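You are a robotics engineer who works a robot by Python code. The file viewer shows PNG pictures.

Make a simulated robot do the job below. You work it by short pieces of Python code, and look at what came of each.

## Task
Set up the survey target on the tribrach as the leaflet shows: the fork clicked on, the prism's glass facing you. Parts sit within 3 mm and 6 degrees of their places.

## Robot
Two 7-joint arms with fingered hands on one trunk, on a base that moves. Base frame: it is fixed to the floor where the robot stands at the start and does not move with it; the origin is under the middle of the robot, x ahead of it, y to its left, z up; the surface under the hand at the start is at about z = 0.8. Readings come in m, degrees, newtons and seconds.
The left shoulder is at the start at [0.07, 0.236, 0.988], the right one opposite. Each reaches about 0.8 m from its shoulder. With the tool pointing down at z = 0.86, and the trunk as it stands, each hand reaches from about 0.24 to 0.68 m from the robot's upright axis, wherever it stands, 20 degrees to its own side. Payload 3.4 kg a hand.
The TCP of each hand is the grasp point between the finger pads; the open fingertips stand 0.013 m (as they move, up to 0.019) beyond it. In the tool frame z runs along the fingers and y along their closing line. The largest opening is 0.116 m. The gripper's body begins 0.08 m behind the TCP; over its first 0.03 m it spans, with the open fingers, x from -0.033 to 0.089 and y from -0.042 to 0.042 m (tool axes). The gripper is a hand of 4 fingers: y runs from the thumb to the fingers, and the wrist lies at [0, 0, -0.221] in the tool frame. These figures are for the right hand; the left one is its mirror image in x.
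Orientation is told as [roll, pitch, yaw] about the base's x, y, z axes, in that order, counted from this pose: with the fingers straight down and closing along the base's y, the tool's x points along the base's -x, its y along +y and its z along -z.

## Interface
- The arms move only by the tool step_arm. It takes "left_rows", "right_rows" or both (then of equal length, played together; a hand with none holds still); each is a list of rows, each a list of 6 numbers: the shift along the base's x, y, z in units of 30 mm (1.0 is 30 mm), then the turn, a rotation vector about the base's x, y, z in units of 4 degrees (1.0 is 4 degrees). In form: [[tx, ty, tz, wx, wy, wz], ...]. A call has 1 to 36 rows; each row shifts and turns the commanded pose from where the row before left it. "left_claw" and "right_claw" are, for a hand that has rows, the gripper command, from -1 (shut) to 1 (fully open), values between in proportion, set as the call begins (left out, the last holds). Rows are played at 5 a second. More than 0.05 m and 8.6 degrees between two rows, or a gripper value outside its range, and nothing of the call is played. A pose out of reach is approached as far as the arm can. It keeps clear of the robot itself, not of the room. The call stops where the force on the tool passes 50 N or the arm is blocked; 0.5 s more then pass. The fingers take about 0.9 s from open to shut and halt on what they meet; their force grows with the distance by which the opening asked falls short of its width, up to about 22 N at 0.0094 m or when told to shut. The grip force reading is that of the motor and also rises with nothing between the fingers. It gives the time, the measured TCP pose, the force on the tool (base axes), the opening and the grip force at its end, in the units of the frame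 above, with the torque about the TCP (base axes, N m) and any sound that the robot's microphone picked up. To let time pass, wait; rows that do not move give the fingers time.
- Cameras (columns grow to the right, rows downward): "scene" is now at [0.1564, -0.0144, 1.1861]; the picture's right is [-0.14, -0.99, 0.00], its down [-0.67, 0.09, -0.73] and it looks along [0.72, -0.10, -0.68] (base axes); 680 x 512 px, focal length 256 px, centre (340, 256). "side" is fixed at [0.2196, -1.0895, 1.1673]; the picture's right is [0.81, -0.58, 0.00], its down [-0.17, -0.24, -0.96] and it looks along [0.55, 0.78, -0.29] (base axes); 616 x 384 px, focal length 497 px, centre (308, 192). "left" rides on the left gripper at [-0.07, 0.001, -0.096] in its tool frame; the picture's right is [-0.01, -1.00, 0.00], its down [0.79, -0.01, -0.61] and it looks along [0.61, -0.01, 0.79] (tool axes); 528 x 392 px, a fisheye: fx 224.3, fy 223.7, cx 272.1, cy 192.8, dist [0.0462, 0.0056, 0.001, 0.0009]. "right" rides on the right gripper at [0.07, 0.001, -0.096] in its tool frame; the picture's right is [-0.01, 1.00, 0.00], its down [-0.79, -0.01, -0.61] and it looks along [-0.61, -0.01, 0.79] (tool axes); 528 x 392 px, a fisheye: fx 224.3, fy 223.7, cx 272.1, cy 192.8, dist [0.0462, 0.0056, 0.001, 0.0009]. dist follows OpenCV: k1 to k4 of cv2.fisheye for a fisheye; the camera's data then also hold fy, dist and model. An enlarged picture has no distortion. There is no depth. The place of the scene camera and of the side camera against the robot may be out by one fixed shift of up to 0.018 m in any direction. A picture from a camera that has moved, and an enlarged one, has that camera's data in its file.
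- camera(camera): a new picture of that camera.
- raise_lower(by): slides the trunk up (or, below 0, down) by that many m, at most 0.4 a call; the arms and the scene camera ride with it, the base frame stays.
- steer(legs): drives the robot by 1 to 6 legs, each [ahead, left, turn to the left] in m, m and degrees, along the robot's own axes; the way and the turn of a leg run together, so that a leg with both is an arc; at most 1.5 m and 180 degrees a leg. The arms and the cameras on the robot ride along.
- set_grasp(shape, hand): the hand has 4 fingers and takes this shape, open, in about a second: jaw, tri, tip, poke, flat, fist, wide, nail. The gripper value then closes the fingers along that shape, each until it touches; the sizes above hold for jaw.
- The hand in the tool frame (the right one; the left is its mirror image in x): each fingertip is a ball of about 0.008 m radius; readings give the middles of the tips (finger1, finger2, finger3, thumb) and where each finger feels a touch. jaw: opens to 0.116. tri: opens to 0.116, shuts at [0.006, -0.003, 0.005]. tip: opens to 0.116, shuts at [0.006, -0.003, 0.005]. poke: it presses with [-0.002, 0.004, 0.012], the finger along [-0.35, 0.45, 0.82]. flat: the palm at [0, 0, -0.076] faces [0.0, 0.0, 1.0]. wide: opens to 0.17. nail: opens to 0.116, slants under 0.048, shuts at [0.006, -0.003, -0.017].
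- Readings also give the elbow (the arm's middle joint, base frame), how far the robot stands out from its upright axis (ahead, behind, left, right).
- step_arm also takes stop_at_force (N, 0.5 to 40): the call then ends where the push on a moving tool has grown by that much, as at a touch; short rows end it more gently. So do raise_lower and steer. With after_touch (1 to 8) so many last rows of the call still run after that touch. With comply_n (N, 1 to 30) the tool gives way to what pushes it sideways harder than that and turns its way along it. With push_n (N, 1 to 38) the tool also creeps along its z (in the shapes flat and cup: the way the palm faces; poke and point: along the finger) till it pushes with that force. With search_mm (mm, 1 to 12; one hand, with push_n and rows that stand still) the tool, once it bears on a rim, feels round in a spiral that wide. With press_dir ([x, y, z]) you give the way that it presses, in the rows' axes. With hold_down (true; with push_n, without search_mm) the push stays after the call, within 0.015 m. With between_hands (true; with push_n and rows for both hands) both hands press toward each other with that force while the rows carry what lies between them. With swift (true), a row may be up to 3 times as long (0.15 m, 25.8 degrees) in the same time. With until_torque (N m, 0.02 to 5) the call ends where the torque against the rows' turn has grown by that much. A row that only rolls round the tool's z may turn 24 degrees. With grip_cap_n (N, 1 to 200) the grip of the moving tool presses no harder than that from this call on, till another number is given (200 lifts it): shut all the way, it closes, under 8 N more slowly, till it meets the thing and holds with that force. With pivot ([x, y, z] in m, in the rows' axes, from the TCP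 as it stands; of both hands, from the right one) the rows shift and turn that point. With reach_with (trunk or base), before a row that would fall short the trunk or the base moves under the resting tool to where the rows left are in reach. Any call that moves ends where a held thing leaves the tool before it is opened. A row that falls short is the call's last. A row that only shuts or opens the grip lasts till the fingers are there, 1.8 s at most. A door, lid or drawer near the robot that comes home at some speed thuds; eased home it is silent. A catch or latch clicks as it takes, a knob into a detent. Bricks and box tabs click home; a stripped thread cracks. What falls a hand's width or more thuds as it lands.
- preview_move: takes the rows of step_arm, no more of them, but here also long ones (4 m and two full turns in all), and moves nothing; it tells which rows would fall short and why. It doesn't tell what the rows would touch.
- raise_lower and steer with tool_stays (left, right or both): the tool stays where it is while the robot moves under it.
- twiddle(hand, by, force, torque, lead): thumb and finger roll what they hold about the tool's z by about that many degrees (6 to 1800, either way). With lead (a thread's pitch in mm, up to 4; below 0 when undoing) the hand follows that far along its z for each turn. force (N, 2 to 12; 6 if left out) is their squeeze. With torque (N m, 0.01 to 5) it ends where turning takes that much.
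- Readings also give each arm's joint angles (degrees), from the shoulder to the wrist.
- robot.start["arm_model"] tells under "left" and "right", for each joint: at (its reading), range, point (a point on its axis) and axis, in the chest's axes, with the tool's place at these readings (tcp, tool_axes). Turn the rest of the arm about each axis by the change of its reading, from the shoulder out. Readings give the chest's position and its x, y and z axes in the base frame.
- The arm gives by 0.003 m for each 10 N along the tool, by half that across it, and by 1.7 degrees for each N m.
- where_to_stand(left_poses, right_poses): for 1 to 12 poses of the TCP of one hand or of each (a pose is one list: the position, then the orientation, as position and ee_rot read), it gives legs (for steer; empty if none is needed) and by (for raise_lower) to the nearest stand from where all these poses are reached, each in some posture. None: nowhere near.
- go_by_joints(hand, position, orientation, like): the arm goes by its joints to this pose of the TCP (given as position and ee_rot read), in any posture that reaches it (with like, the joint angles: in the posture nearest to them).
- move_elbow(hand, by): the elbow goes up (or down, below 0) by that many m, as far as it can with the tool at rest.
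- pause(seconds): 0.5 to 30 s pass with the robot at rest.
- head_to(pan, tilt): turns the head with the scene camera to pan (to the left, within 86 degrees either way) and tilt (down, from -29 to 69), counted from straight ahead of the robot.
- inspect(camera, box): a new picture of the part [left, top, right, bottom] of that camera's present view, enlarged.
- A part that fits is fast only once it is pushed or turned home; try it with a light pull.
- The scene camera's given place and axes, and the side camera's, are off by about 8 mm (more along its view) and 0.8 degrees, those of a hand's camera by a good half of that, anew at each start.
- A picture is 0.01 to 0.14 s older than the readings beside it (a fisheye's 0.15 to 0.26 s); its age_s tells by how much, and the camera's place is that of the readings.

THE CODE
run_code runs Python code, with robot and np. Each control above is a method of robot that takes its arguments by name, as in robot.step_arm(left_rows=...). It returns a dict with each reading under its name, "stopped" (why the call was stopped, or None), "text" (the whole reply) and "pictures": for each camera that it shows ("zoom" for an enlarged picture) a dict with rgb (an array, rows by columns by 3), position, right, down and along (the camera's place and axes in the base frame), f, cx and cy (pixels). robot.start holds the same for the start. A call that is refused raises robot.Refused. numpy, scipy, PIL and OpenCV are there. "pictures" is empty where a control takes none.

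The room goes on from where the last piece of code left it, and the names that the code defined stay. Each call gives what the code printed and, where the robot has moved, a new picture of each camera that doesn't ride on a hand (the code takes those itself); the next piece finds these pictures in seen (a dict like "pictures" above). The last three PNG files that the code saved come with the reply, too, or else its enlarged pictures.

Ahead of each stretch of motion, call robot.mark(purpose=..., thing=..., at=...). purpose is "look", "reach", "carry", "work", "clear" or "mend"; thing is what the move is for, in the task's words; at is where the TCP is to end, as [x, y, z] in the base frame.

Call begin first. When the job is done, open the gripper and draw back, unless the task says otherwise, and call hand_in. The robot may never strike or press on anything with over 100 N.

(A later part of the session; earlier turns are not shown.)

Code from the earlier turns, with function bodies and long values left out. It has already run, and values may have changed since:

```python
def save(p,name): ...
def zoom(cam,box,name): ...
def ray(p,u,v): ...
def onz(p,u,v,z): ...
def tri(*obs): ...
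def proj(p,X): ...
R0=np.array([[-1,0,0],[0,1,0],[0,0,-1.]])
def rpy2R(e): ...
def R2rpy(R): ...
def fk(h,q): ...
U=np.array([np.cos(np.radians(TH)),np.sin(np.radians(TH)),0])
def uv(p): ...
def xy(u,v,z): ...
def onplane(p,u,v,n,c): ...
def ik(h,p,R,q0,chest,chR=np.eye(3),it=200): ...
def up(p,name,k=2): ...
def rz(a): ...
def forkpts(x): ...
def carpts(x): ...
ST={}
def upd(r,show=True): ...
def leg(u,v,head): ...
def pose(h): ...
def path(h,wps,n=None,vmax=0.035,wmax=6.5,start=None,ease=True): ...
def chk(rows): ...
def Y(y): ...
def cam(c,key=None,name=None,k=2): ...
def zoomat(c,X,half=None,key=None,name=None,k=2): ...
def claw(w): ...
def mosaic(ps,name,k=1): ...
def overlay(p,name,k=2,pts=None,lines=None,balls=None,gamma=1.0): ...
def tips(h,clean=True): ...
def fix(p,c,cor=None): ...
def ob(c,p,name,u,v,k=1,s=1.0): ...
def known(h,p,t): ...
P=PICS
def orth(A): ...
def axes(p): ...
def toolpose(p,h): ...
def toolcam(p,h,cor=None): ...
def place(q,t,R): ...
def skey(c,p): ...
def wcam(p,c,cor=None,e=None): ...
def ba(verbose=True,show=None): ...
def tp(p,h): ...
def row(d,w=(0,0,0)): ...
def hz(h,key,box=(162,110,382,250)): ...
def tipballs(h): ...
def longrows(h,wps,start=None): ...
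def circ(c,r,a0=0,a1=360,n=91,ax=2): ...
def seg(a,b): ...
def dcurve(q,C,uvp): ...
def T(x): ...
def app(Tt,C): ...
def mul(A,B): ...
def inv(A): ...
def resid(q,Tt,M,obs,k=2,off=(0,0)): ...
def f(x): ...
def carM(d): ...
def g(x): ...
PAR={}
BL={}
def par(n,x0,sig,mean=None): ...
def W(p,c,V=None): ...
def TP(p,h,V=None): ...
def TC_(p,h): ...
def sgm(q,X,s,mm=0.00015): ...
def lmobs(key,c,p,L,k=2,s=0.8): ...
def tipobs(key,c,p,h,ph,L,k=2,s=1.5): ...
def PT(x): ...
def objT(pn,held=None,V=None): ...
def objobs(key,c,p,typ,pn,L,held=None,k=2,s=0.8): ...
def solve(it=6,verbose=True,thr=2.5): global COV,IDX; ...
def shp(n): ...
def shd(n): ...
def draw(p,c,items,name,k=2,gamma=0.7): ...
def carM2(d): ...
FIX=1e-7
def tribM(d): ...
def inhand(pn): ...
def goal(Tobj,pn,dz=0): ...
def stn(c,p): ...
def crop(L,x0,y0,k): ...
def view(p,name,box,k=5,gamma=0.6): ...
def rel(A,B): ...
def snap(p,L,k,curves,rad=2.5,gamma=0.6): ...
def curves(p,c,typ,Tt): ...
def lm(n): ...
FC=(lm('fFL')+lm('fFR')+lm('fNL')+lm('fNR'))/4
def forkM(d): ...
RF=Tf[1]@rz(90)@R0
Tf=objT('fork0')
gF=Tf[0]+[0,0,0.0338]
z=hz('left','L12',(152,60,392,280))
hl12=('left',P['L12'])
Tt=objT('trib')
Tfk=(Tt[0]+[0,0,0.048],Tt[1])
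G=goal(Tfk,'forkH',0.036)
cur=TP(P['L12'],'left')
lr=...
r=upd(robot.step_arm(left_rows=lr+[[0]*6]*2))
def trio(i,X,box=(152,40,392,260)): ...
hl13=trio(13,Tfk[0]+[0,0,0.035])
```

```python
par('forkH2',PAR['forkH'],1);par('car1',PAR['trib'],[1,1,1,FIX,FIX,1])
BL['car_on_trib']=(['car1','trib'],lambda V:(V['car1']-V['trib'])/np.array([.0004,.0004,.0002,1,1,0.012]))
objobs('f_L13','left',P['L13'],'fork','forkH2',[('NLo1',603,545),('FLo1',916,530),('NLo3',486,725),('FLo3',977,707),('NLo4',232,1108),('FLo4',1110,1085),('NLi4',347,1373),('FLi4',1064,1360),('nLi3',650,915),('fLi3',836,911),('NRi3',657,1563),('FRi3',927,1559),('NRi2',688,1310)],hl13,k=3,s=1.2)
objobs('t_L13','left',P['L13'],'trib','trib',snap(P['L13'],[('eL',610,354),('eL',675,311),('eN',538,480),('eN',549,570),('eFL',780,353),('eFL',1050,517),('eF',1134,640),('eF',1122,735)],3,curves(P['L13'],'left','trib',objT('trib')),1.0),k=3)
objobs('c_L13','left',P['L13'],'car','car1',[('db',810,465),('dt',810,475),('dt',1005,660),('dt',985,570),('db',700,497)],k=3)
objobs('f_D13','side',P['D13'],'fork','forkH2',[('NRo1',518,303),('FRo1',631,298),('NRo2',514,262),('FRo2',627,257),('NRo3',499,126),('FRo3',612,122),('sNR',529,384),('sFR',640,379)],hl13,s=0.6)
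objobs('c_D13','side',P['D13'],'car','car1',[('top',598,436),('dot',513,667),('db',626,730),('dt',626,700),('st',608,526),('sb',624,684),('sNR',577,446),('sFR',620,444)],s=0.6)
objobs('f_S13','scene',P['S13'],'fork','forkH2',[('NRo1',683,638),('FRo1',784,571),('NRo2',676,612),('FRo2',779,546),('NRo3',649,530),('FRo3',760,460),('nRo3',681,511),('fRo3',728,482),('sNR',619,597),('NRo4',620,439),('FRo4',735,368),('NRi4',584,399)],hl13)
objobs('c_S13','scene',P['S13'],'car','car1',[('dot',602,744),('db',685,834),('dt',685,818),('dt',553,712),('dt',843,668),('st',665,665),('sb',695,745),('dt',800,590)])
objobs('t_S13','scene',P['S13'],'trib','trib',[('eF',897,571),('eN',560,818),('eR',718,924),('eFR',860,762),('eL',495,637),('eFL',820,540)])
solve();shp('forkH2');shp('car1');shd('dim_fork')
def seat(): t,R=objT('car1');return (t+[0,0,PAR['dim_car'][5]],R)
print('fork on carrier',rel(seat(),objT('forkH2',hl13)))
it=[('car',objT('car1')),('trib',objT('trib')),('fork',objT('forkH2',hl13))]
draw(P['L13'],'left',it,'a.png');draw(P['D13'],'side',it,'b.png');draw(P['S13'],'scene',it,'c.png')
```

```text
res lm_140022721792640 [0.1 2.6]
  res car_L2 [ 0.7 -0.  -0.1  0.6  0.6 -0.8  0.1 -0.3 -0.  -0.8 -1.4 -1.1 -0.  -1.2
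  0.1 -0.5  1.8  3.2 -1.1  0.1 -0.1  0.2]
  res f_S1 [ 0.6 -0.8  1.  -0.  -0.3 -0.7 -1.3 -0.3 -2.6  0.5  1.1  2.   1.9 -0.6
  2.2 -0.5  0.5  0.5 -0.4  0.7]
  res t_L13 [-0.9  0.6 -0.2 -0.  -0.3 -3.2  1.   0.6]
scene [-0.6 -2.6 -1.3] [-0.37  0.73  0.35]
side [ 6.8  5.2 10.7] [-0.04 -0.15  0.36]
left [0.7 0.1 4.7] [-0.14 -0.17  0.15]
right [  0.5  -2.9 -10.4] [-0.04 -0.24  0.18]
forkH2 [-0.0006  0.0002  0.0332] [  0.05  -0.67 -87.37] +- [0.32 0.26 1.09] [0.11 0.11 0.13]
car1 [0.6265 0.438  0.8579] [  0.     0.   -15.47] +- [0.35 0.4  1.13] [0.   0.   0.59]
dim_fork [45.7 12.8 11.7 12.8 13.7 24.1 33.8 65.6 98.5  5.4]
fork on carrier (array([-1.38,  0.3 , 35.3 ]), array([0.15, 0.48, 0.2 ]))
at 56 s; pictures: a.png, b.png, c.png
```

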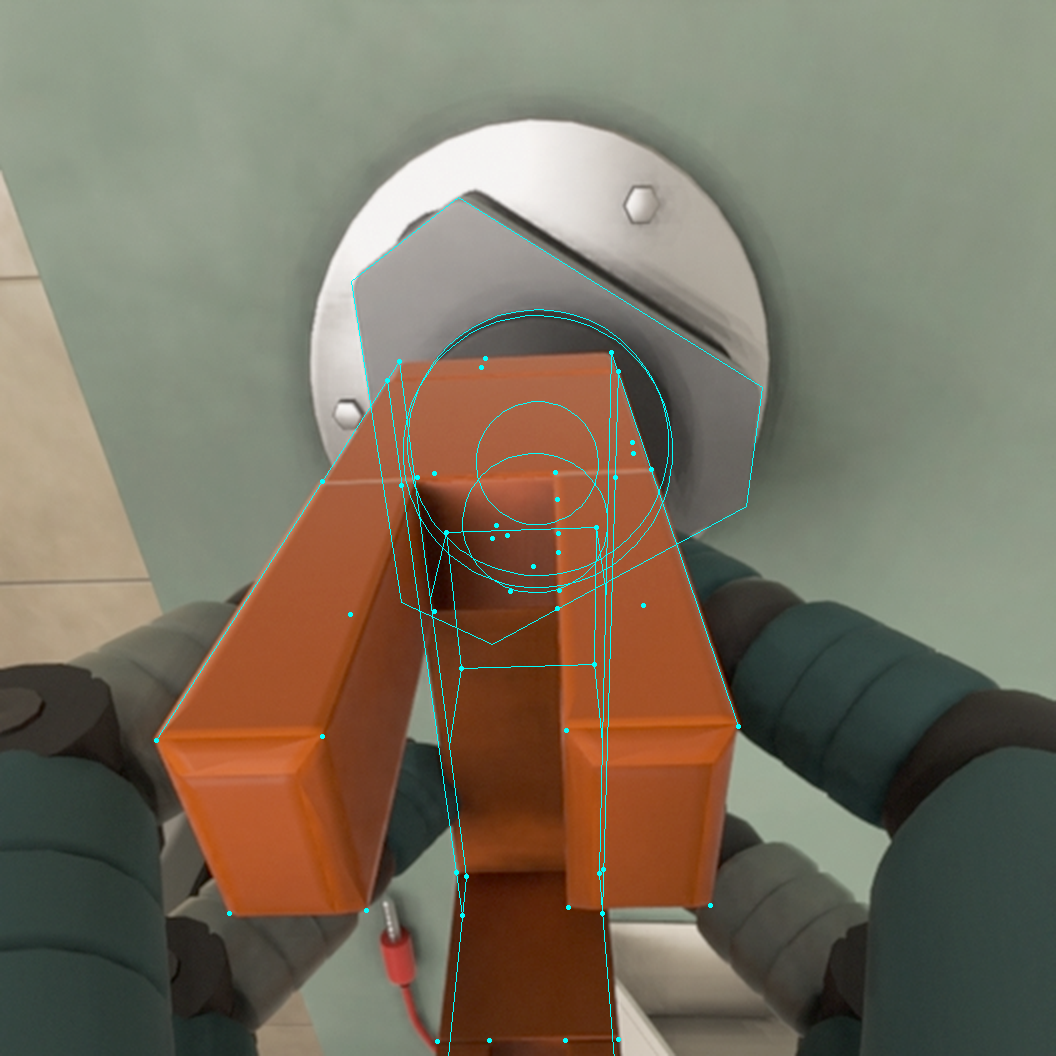

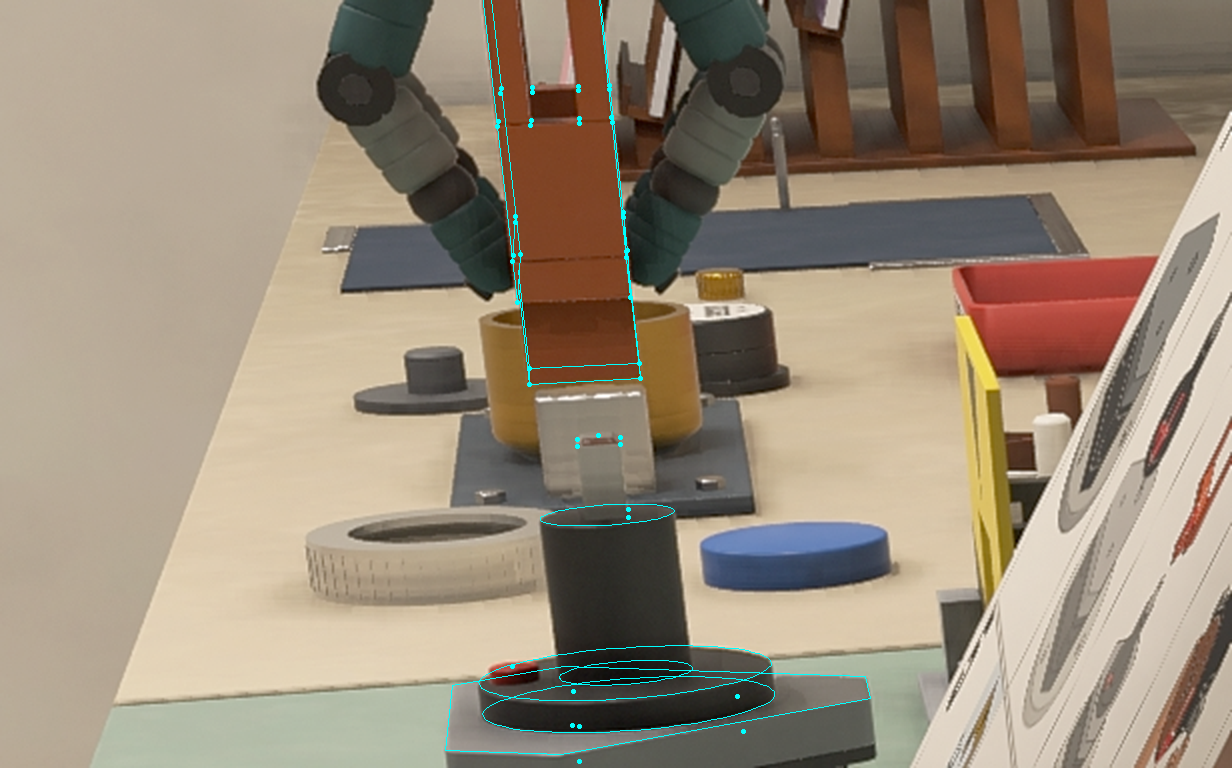

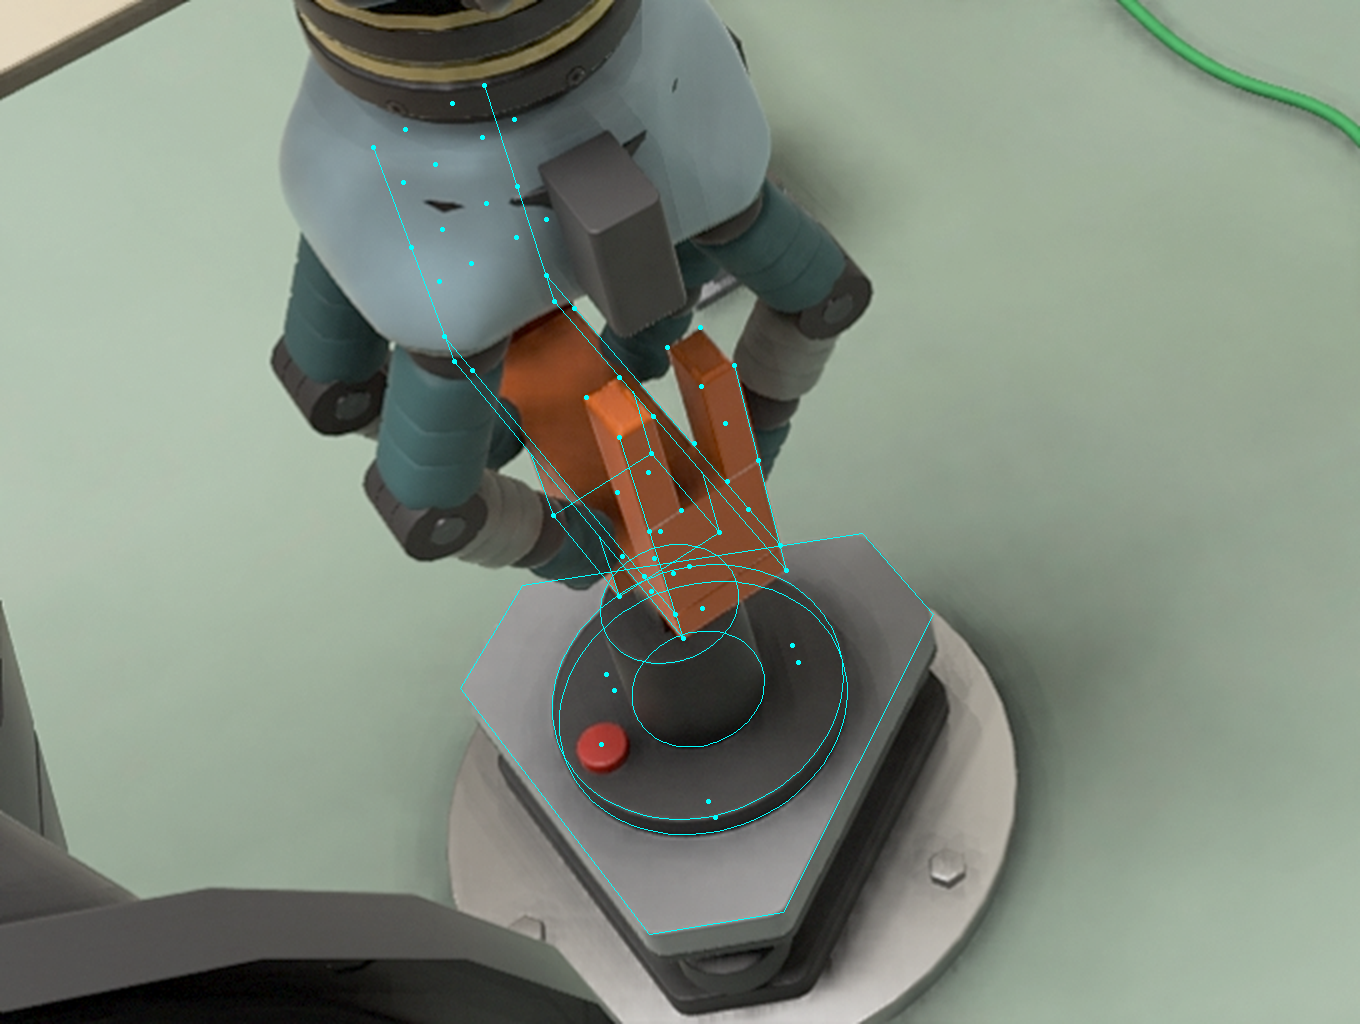

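```python
cur=TP(P['L13'],'left');G=goal(seat(),'forkH2',0.025)
rows=path('left',[G],n=3,start=cur,ease=False)+[row([0,0,-0.002])]*13
robot.mark(purpose='work',thing='fork',at=goal(seat(),'forkH2')[0].tolist())
r=upd(robot.step_arm(left_rows=rows,stop_at_force=6))
hl14=trio(14,Tfk[0]+[0,0,0.035])
print('fork on carrier',rel(seat(),objT('forkH2',hl14)))
it=[('car',objT('car1')),('fork',objT('forkH2',hl14))]
draw(P['L14'],'left',it,'a.png');overlay(P['D14'],'b.png',2,gamma=0.7);overlay(P['S14'],'c.png',2,gamma=0.6)
```

```text
stopped: None t 60.2
left [0.6275, 0.4372, 0.9407] uv [0.4899 0.5873 0.9407] [0.3, 0.3, 71.7] F [-0.2, 0.6, 0.7] T [0.04, -0.03, -0.02] open 0.0213 21.9 q [77.3, 111.8, -116.8, 124.7, -109.9, 56.3, 14.6] elb [0.2498 0.6384 1.3403]
right [0.5288, -0.3464, 1.1396] uv [ 0.6015 -0.1946  1.1396] [-0.1, 0.1, 74.4] F [0.5, 0.6, -1.8] T [0.0, 0.01, 0.04] open 0.0391 22.1 q [109.3, 91.0, -103.6, 131.8, -86.6, 94.4, 41.5] elb [ 0.3527 -0.3721  1.3351]
base [0.2832, 0.0639, -15.0] [0.2563 0.1364] chest [0.2857, 0.0644, 1.3353]
  > left_touch: [[-0.0186, 0.0135, 0.0044], [0.0182, 0.0133, 0.0038], [0.0188, -0.0132, 0.0044], [-0.0178, -0.0113, 0.0039]]
  > right_touch: [[0.0147, 0.0224, 0.0042], [-0.0154, 0.0231, 0.0048], [-0.0163, -0.0241, 0.0046], [0.0142, -0.0213, 0.004]]
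  > left joints allow a turn about the tool's z of: [190.0, -160.0]
fork on carrier (array([-0.14,  0.5 ,  1.56]), array([-0.17, -0.32, -0.2 ]))
at 60 s; pictures: scene, side, a.png, b.png, c.png
```

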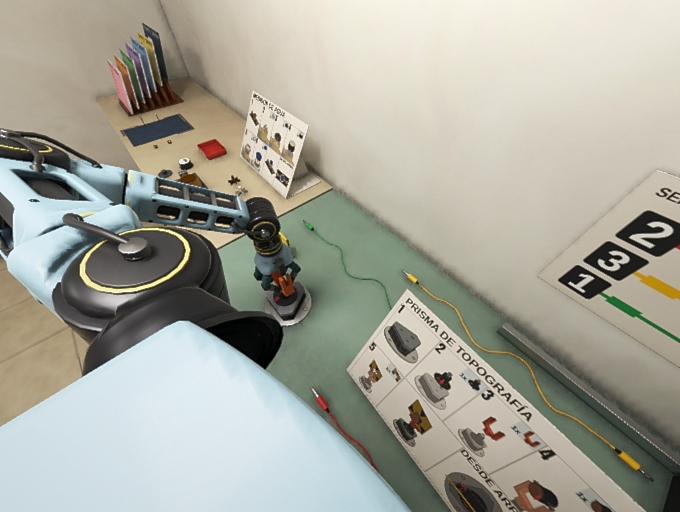

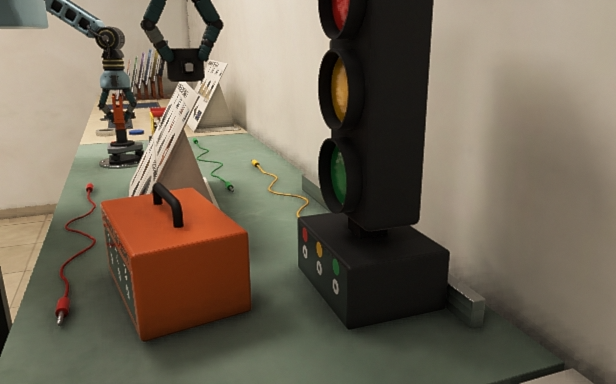

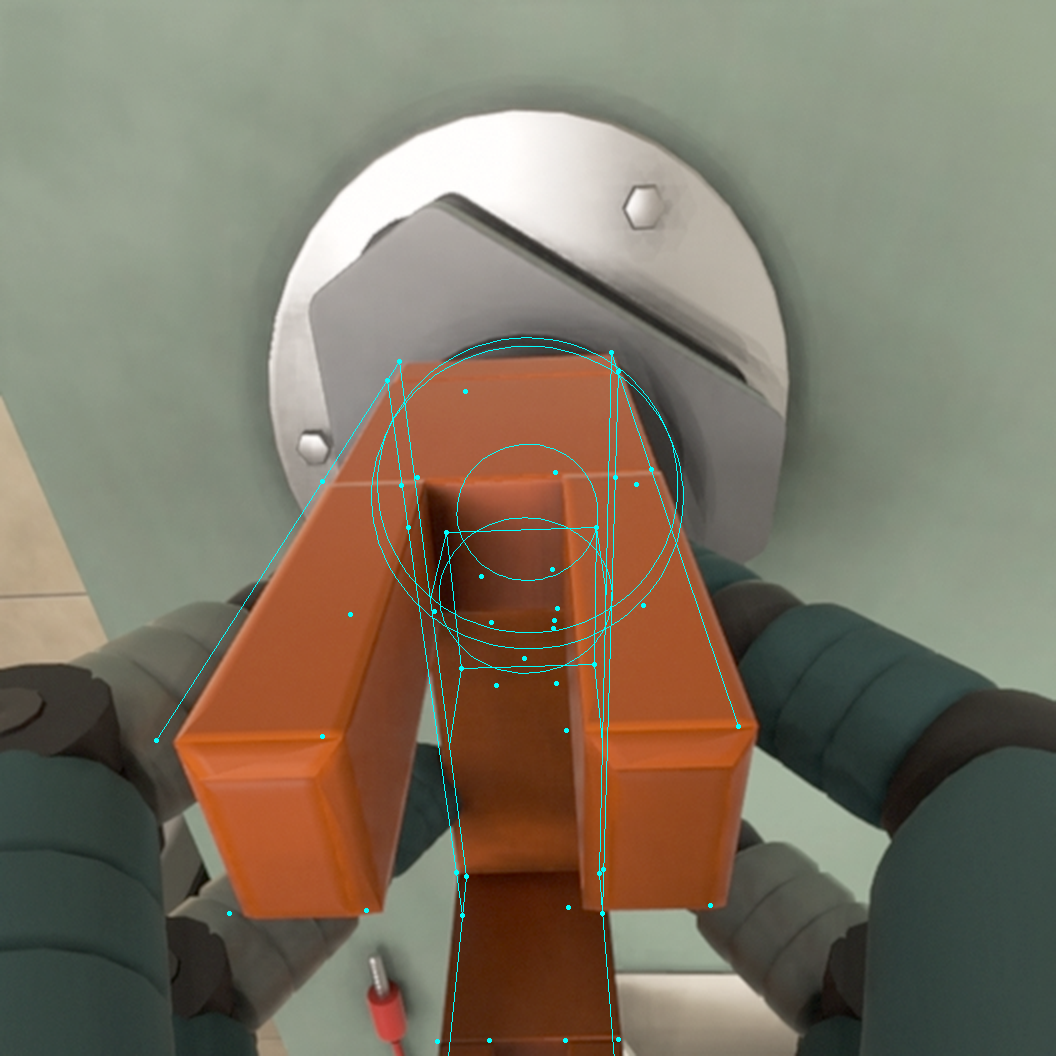

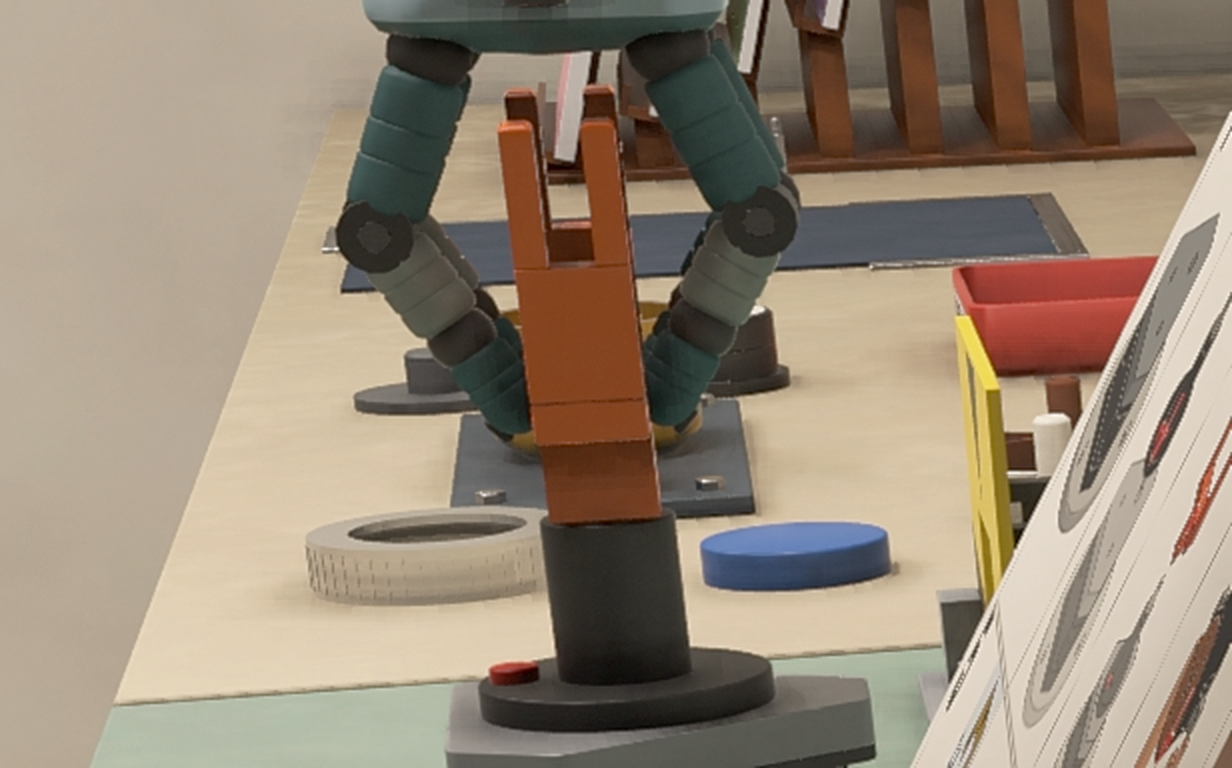

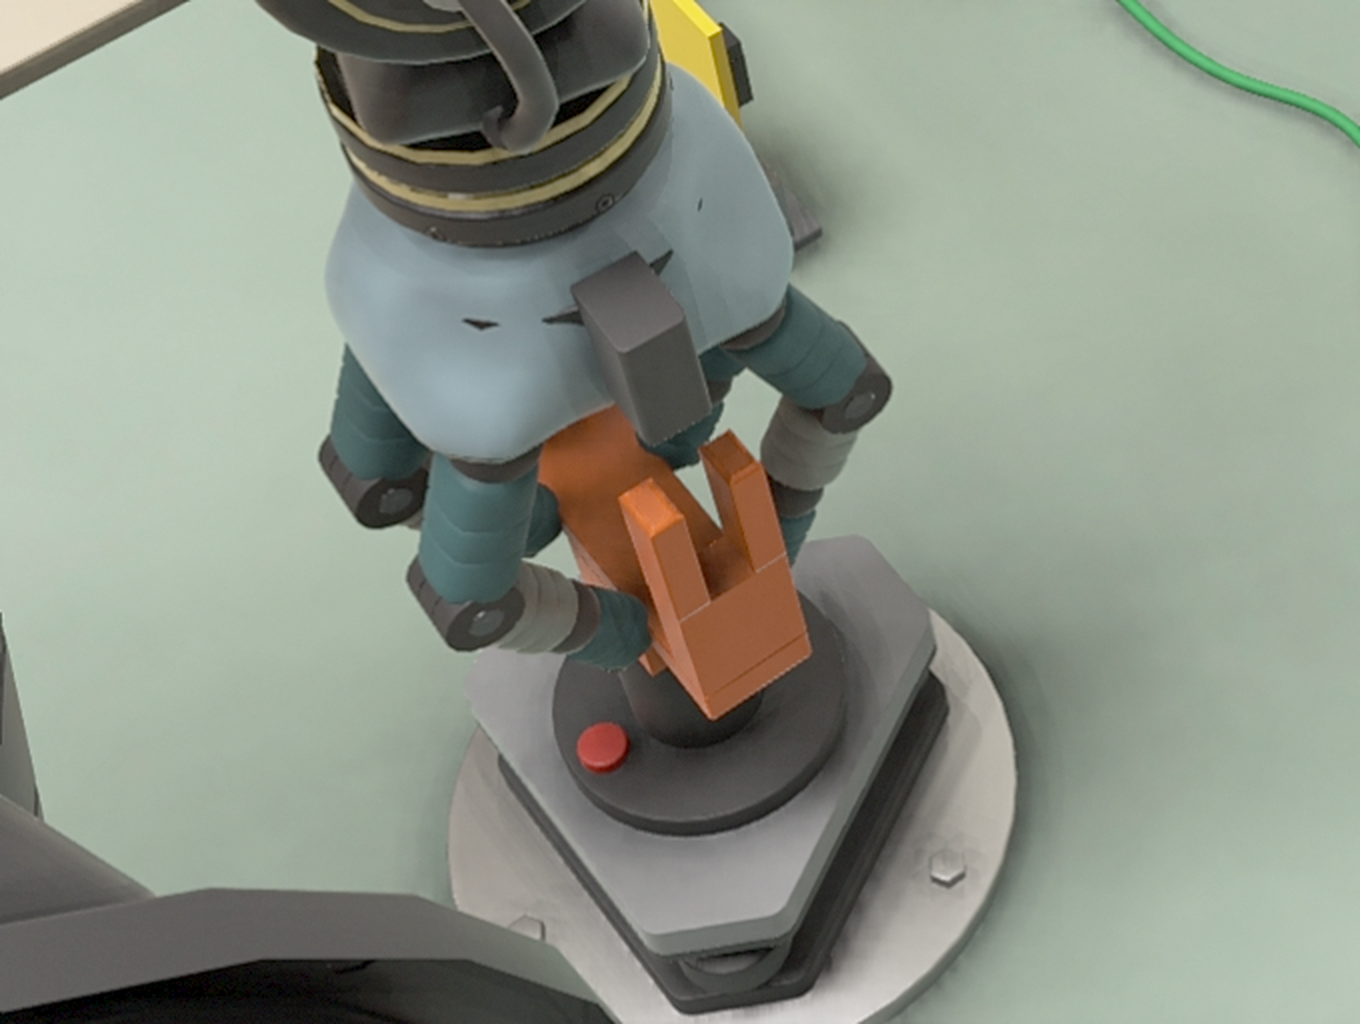

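```python
r=upd(robot.step_arm(left_rows=[[0]*6]*6,push_n=15))
print(r['left_fingertips'])
hl15=trio(15,Tfk[0]+[0,0,0.035])
print('fork on carrier',rel(seat(),objT('forkH2',hl15)))
overlay(P['L15'],'a.png',2,gamma=0.6);overlay(P['D15'],'b.png',2,gamma=0.7)
```

```text
stopped: None t 62.0
left [0.6275, 0.4355, 0.9389] uv [0.4903 0.5856 0.9389] [0.2, 0.1, 71.7] F [0.6, 4.6, 13.5] T [0.02, -0.08, 0.01] open 0.0213 21.9 q [77.1, 111.3, -117.0, 124.3, -110.1, 55.8, 14.9] elb [0.251  0.6371 1.3411]
right [0.5289, -0.3458, 1.1398] uv [ 0.6014 -0.194   1.1398] [-0.1, 0.1, 74.4] F [0.5, 0.2, -2.8] T [-0.03, 0.04, 0.02] open 0.0391 21.4 q [109.3, 91.0, -103.6, 131.8, -86.6, 94.4, 41.5] elb [ 0.3527 -0.3721  1.3351]
base [0.2832, 0.064, -15.0] [0.2563 0.1365] chest [0.2853, 0.065, 1.3353]
  > left_touch: [[-0.019, 0.0138, 0.0043], [0.0186, 0.0119, 0.004], [0.0186, -0.0137, 0.0042], [-0.0178, -0.0126, 0.0038]]
  > right_touch: [[0.0148, 0.0217, 0.004], [-0.0156, 0.0232, 0.0039], [-0.0164, -0.024, 0.0043], [0.0148, -0.0218, 0.0035]]
  > left joints allow a turn about the tool's z of: [190.0, -160.0]
  > heard: snap
[[-0.0184, 0.018, 0.0039], [0.0194, 0.0167, 0.0037], [0.0192, -0.0181, 0.0045], [-0.018, -0.0173, 0.0041]]
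fork on carrier (array([ 0.41, -0.55, -0.5 ]), array([-0.  , -0.43, -0.21]))
at 62 s; pictures: scene, side, a.png, b.png
```

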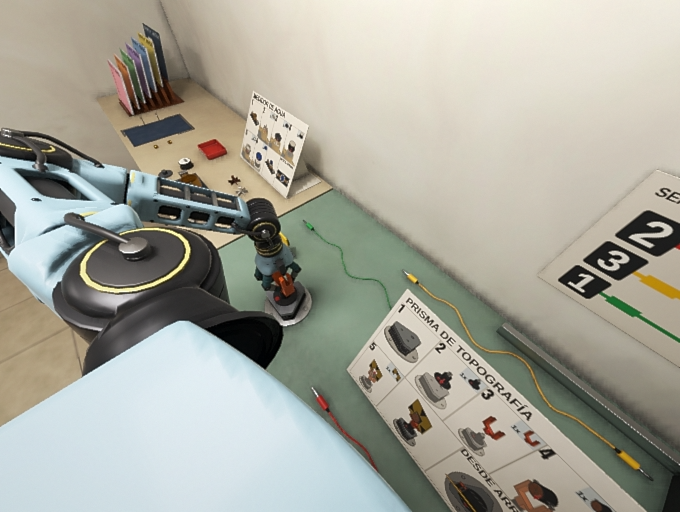

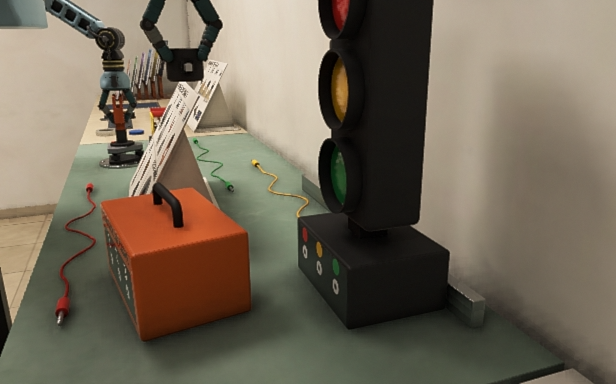

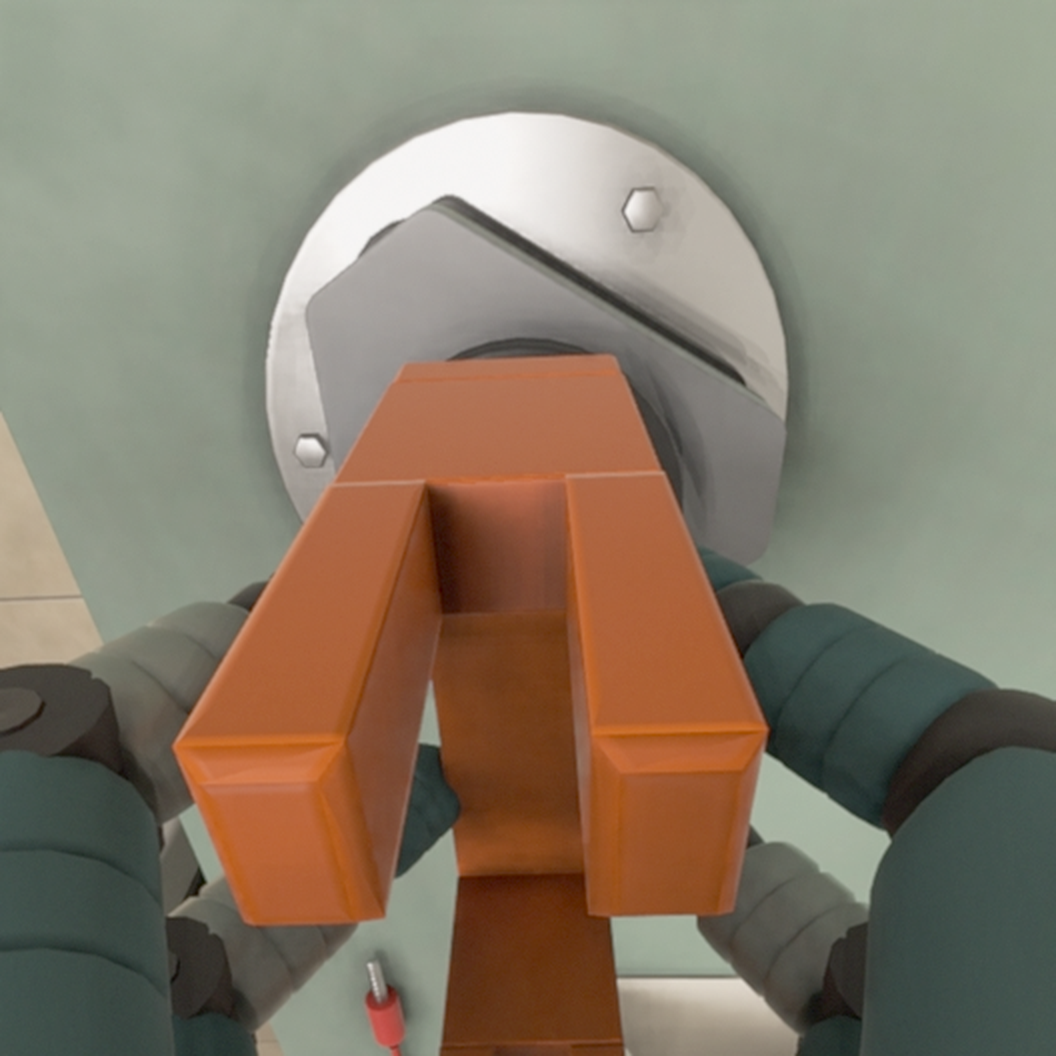

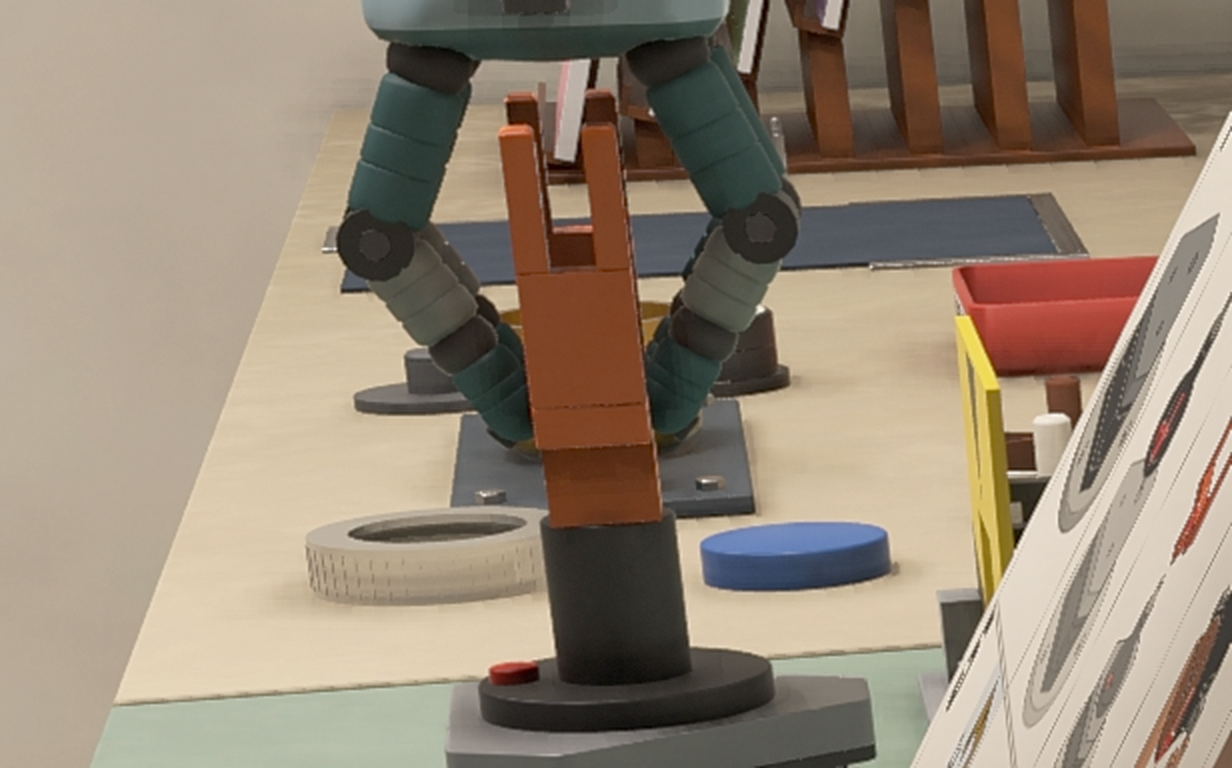

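```python
r=upd(robot.step_arm(left_rows=[row([0,0,0.001])]*3+[[0]*6]*2,stop_at_force=4))
P['D16']=zoomat('side',Tfk[0]+[0,0,0.035]);overlay(P['D16'],'b.png',2,gamma=0.7)
```

```text
stopped: None t 63.7
left [0.6275, 0.4356, 0.9393] uv [0.4903 0.5857 0.9393] [0.3, 0.2, 71.7] F [1.0, 2.9, 4.4] T [0.03, -0.05, -0.01] open 0.0213 22.1 q [76.9, 111.4, -116.7, 124.5, -110.0, 55.9, 14.8] elb [0.2469 0.6376 1.3418]
right [0.5278, -0.3461, 1.1404] uv [ 0.6004 -0.1946  1.1404] [-0.1, 0.1, 74.4] F [0.1, -0.1, -3.1] T [-0.07, 0.01, -0.02] open 0.0391 21.8 q [109.3, 91.0, -103.6, 131.8, -86.6, 94.4, 41.5] elb [ 0.3527 -0.3721  1.3351]
base [0.2832, 0.0639, -15.0] [0.2563 0.1364] chest [0.2852, 0.0661, 1.3359]
  > left_touch: [[-0.0193, 0.0139, 0.0039], [0.0185, 0.0115, 0.0035], [0.0189, -0.0134, 0.0041], [-0.0187, -0.0128, 0.0039]]
  > right_touch: [[0.0153, 0.0214, 0.0044], [-0.0159, 0.023, 0.0041], [-0.0164, -0.0237, 0.0043], [0.0159, -0.0222, 0.0038]]
  > left joints allow a turn about the tool's z of: [190.0, -160.0]
at 64 s; pictures: scene, side, b.png
```

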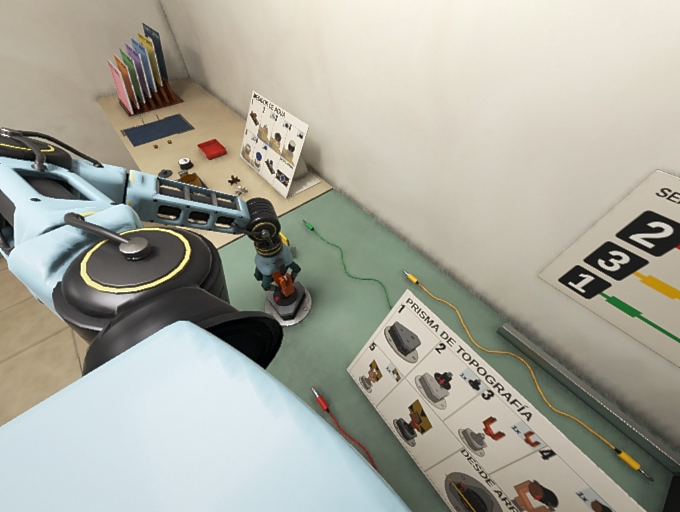

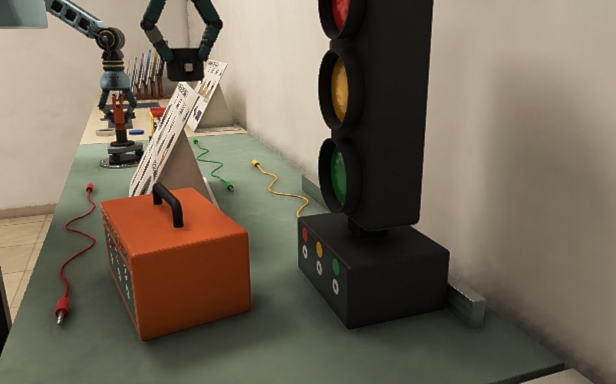

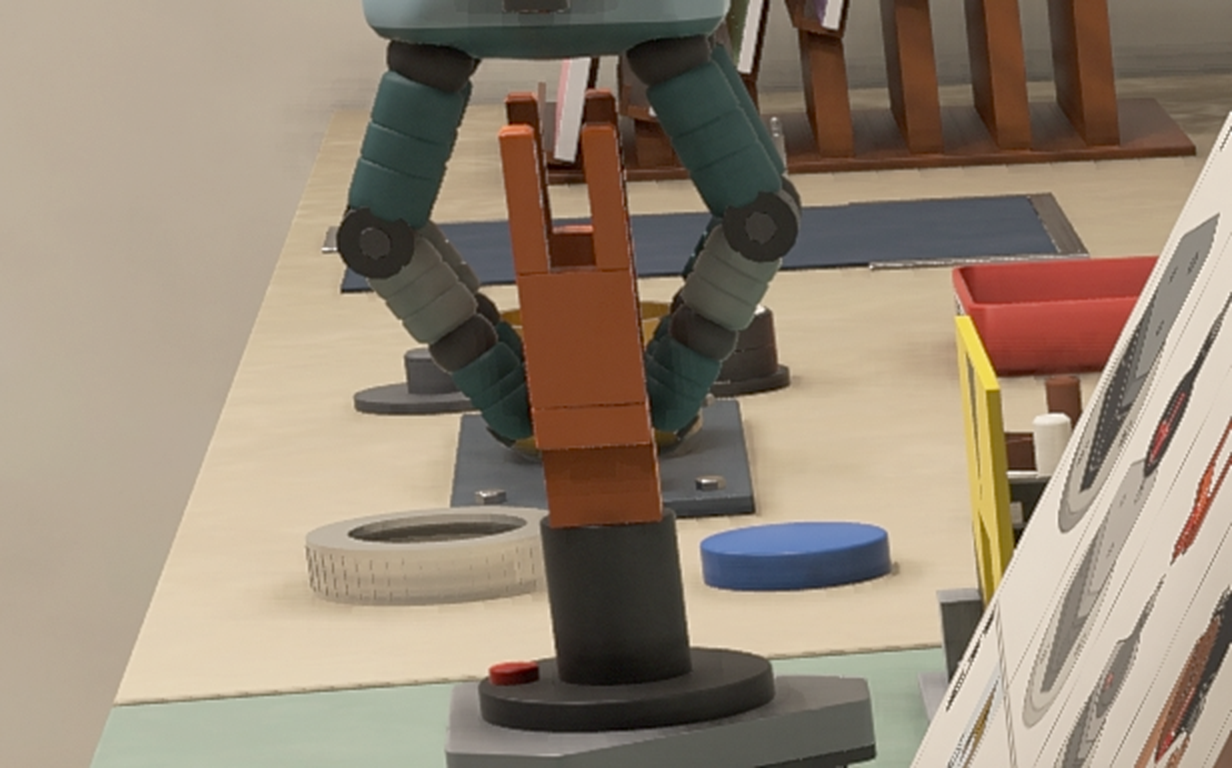

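```python
r=upd(robot.step_arm(left_rows=[row([0.0001,0.0004,0.0015]),row([0,0,0.0015]),row([0,0,0.0012])]+[[0]*6]*2))
P['D17']=zoomat('side',Tfk[0]+[0,0,0.035]);overlay(P['D17'],'b.png',2,gamma=0.7)
```

```text
stopped: None t 65.3
left [0.6276, 0.4385, 0.9392] uv [0.4896 0.5886 0.9392] [0.5, 0.3, 71.7] F [-0.3, -0.6, -3.0] T [0.02, -0.02, -0.02] open 0.0211 21.5 q [76.8, 111.7, -116.5, 124.7, -109.8, 56.1, 14.6] elb [0.2495 0.641  1.3413]
right [0.5284, -0.346, 1.1392] uv [ 0.601  -0.1943  1.1392] [-0.1, 0.1, 74.4] F [-0.3, 0.1, -2.0] T [0.01, 0.03, -0.03] open 0.0391 22.1 q [109.3, 91.0, -103.6, 131.8, -86.6, 94.5, 41.5] elb [ 0.3527 -0.3721  1.3351]
base [0.2832, 0.0639, -15.0] [0.2563 0.1364] chest [0.2868, 0.065, 1.3357]
  > left_touch: [[-0.0191, 0.0135, 0.004], [0.0182, 0.0116, 0.0047], [0.0193, -0.0134, 0.0046], [-0.0176, -0.0118, 0.0033]]
  > right_touch: [[0.015, 0.0222, 0.0038], [-0.0166, 0.0227, 0.0045], [-0.0169, -0.0247, 0.0039], [0.0143, -0.0221, 0.0038]]
  > left joints allow a turn about the tool's z of: [190.0, -160.0]
at 65 s; pictures: scene, side, b.png
```

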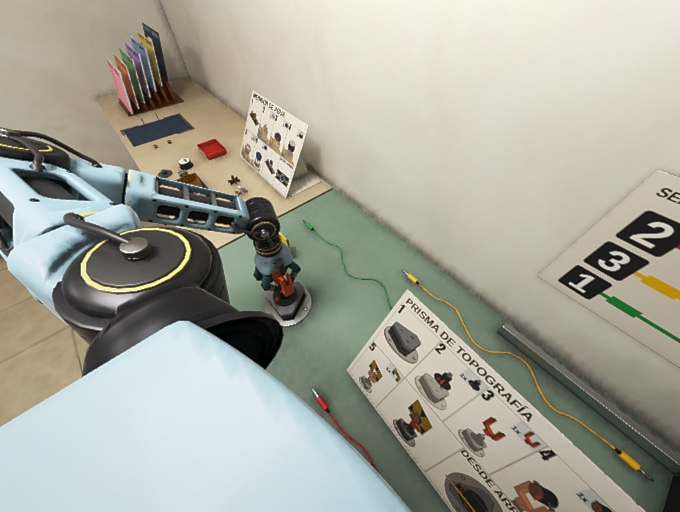

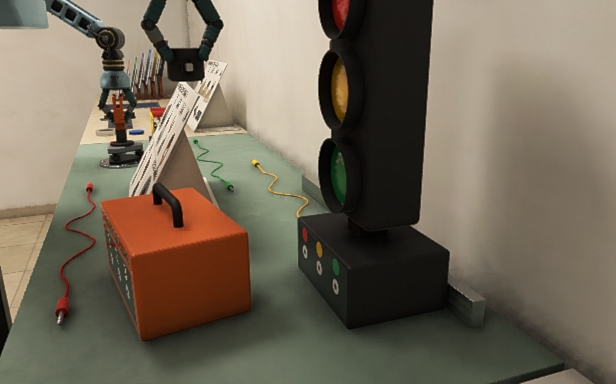

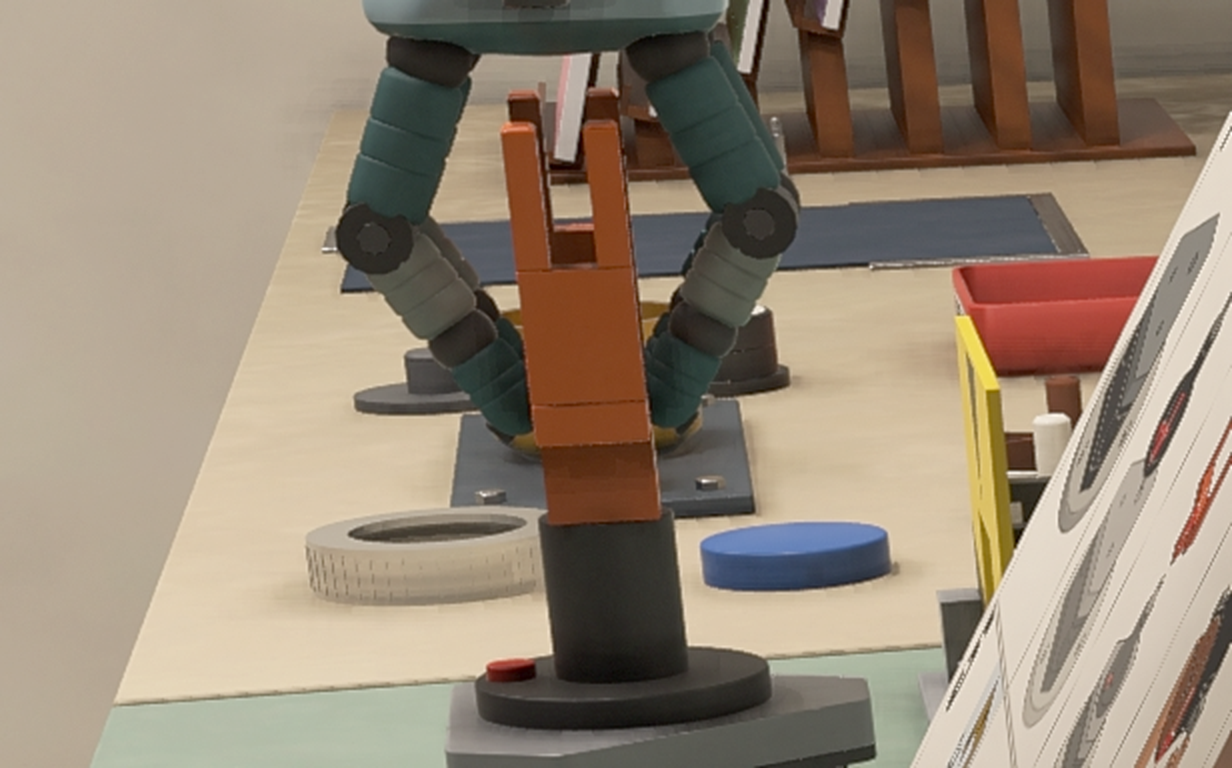

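```python
r=upd(robot.step_arm(left_rows=[row([0.0002,-0.0001,-0.0018]),[0]*6]),False);print(r['left_wrist_force'])
pl,Rl=pose('left')
robot.mark(purpose='clear',thing='fork',at=(pl+[0,0,0.125]).tolist())
rows=[[0]*6]*3+[row([0,0,d]) for d in (0.008,0.018,0.03,0.03,0.025,0.014)]
r=upd(robot.step_arm(left_rows=rows,left_claw=claw(0.046)))
z=hz('left','L18',(162,20,382,220));P['D18']=zoomat('side',Tfk[0]+[0,0,0.035]);P['S18']=zoomat('scene',Tfk[0]+[0,0,0.035])
P['L18full']=cam('left',name='c.png')
overlay(z,'a.png',3,gamma=0.7);overlay(P['D18'],'b.png',2,gamma=0.7)
```

```text
[-0.4, 1.4, 0.1]
stopped: None t 70.5
left [0.6282, 0.4366, 1.0636] uv [0.4907 0.5869 1.0636] [0.4, 0.1, 71.7] F [-0.3, -1.4, -0.1] T [0.0, -0.02, 0.0] open 0.0464 0.0 q [81.7, 124.7, -95.4, 135.3, -95.1, 78.3, 7.6] elb [0.1969 0.6176 1.3523]
right [0.5279, -0.3464, 1.1391] uv [ 0.6006 -0.1948  1.1391] [-0.1, 0.1, 74.4] F [-0.1, -0.9, -2.2] T [0.0, 0.01, 0.01] open 0.0391 21.9 q [109.4, 91.0, -103.5, 131.8, -86.5, 94.5, 41.5] elb [ 0.3527 -0.3721  1.3351]
base [0.2831, 0.0639, -15.0] [0.2562 0.1363] chest [0.2856, 0.0648, 1.3353]
  > right_touch: [[0.015, 0.0227, 0.004], [-0.0158, 0.0234, 0.0038], [-0.0163, -0.0236, 0.0044], [0.0151, -0.0224, 0.0038]]
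  > left joints allow a turn about the tool's z of: [180.0, -160.0]
at 71 s; pictures: scene, side, c.png, a.png, b.png
```

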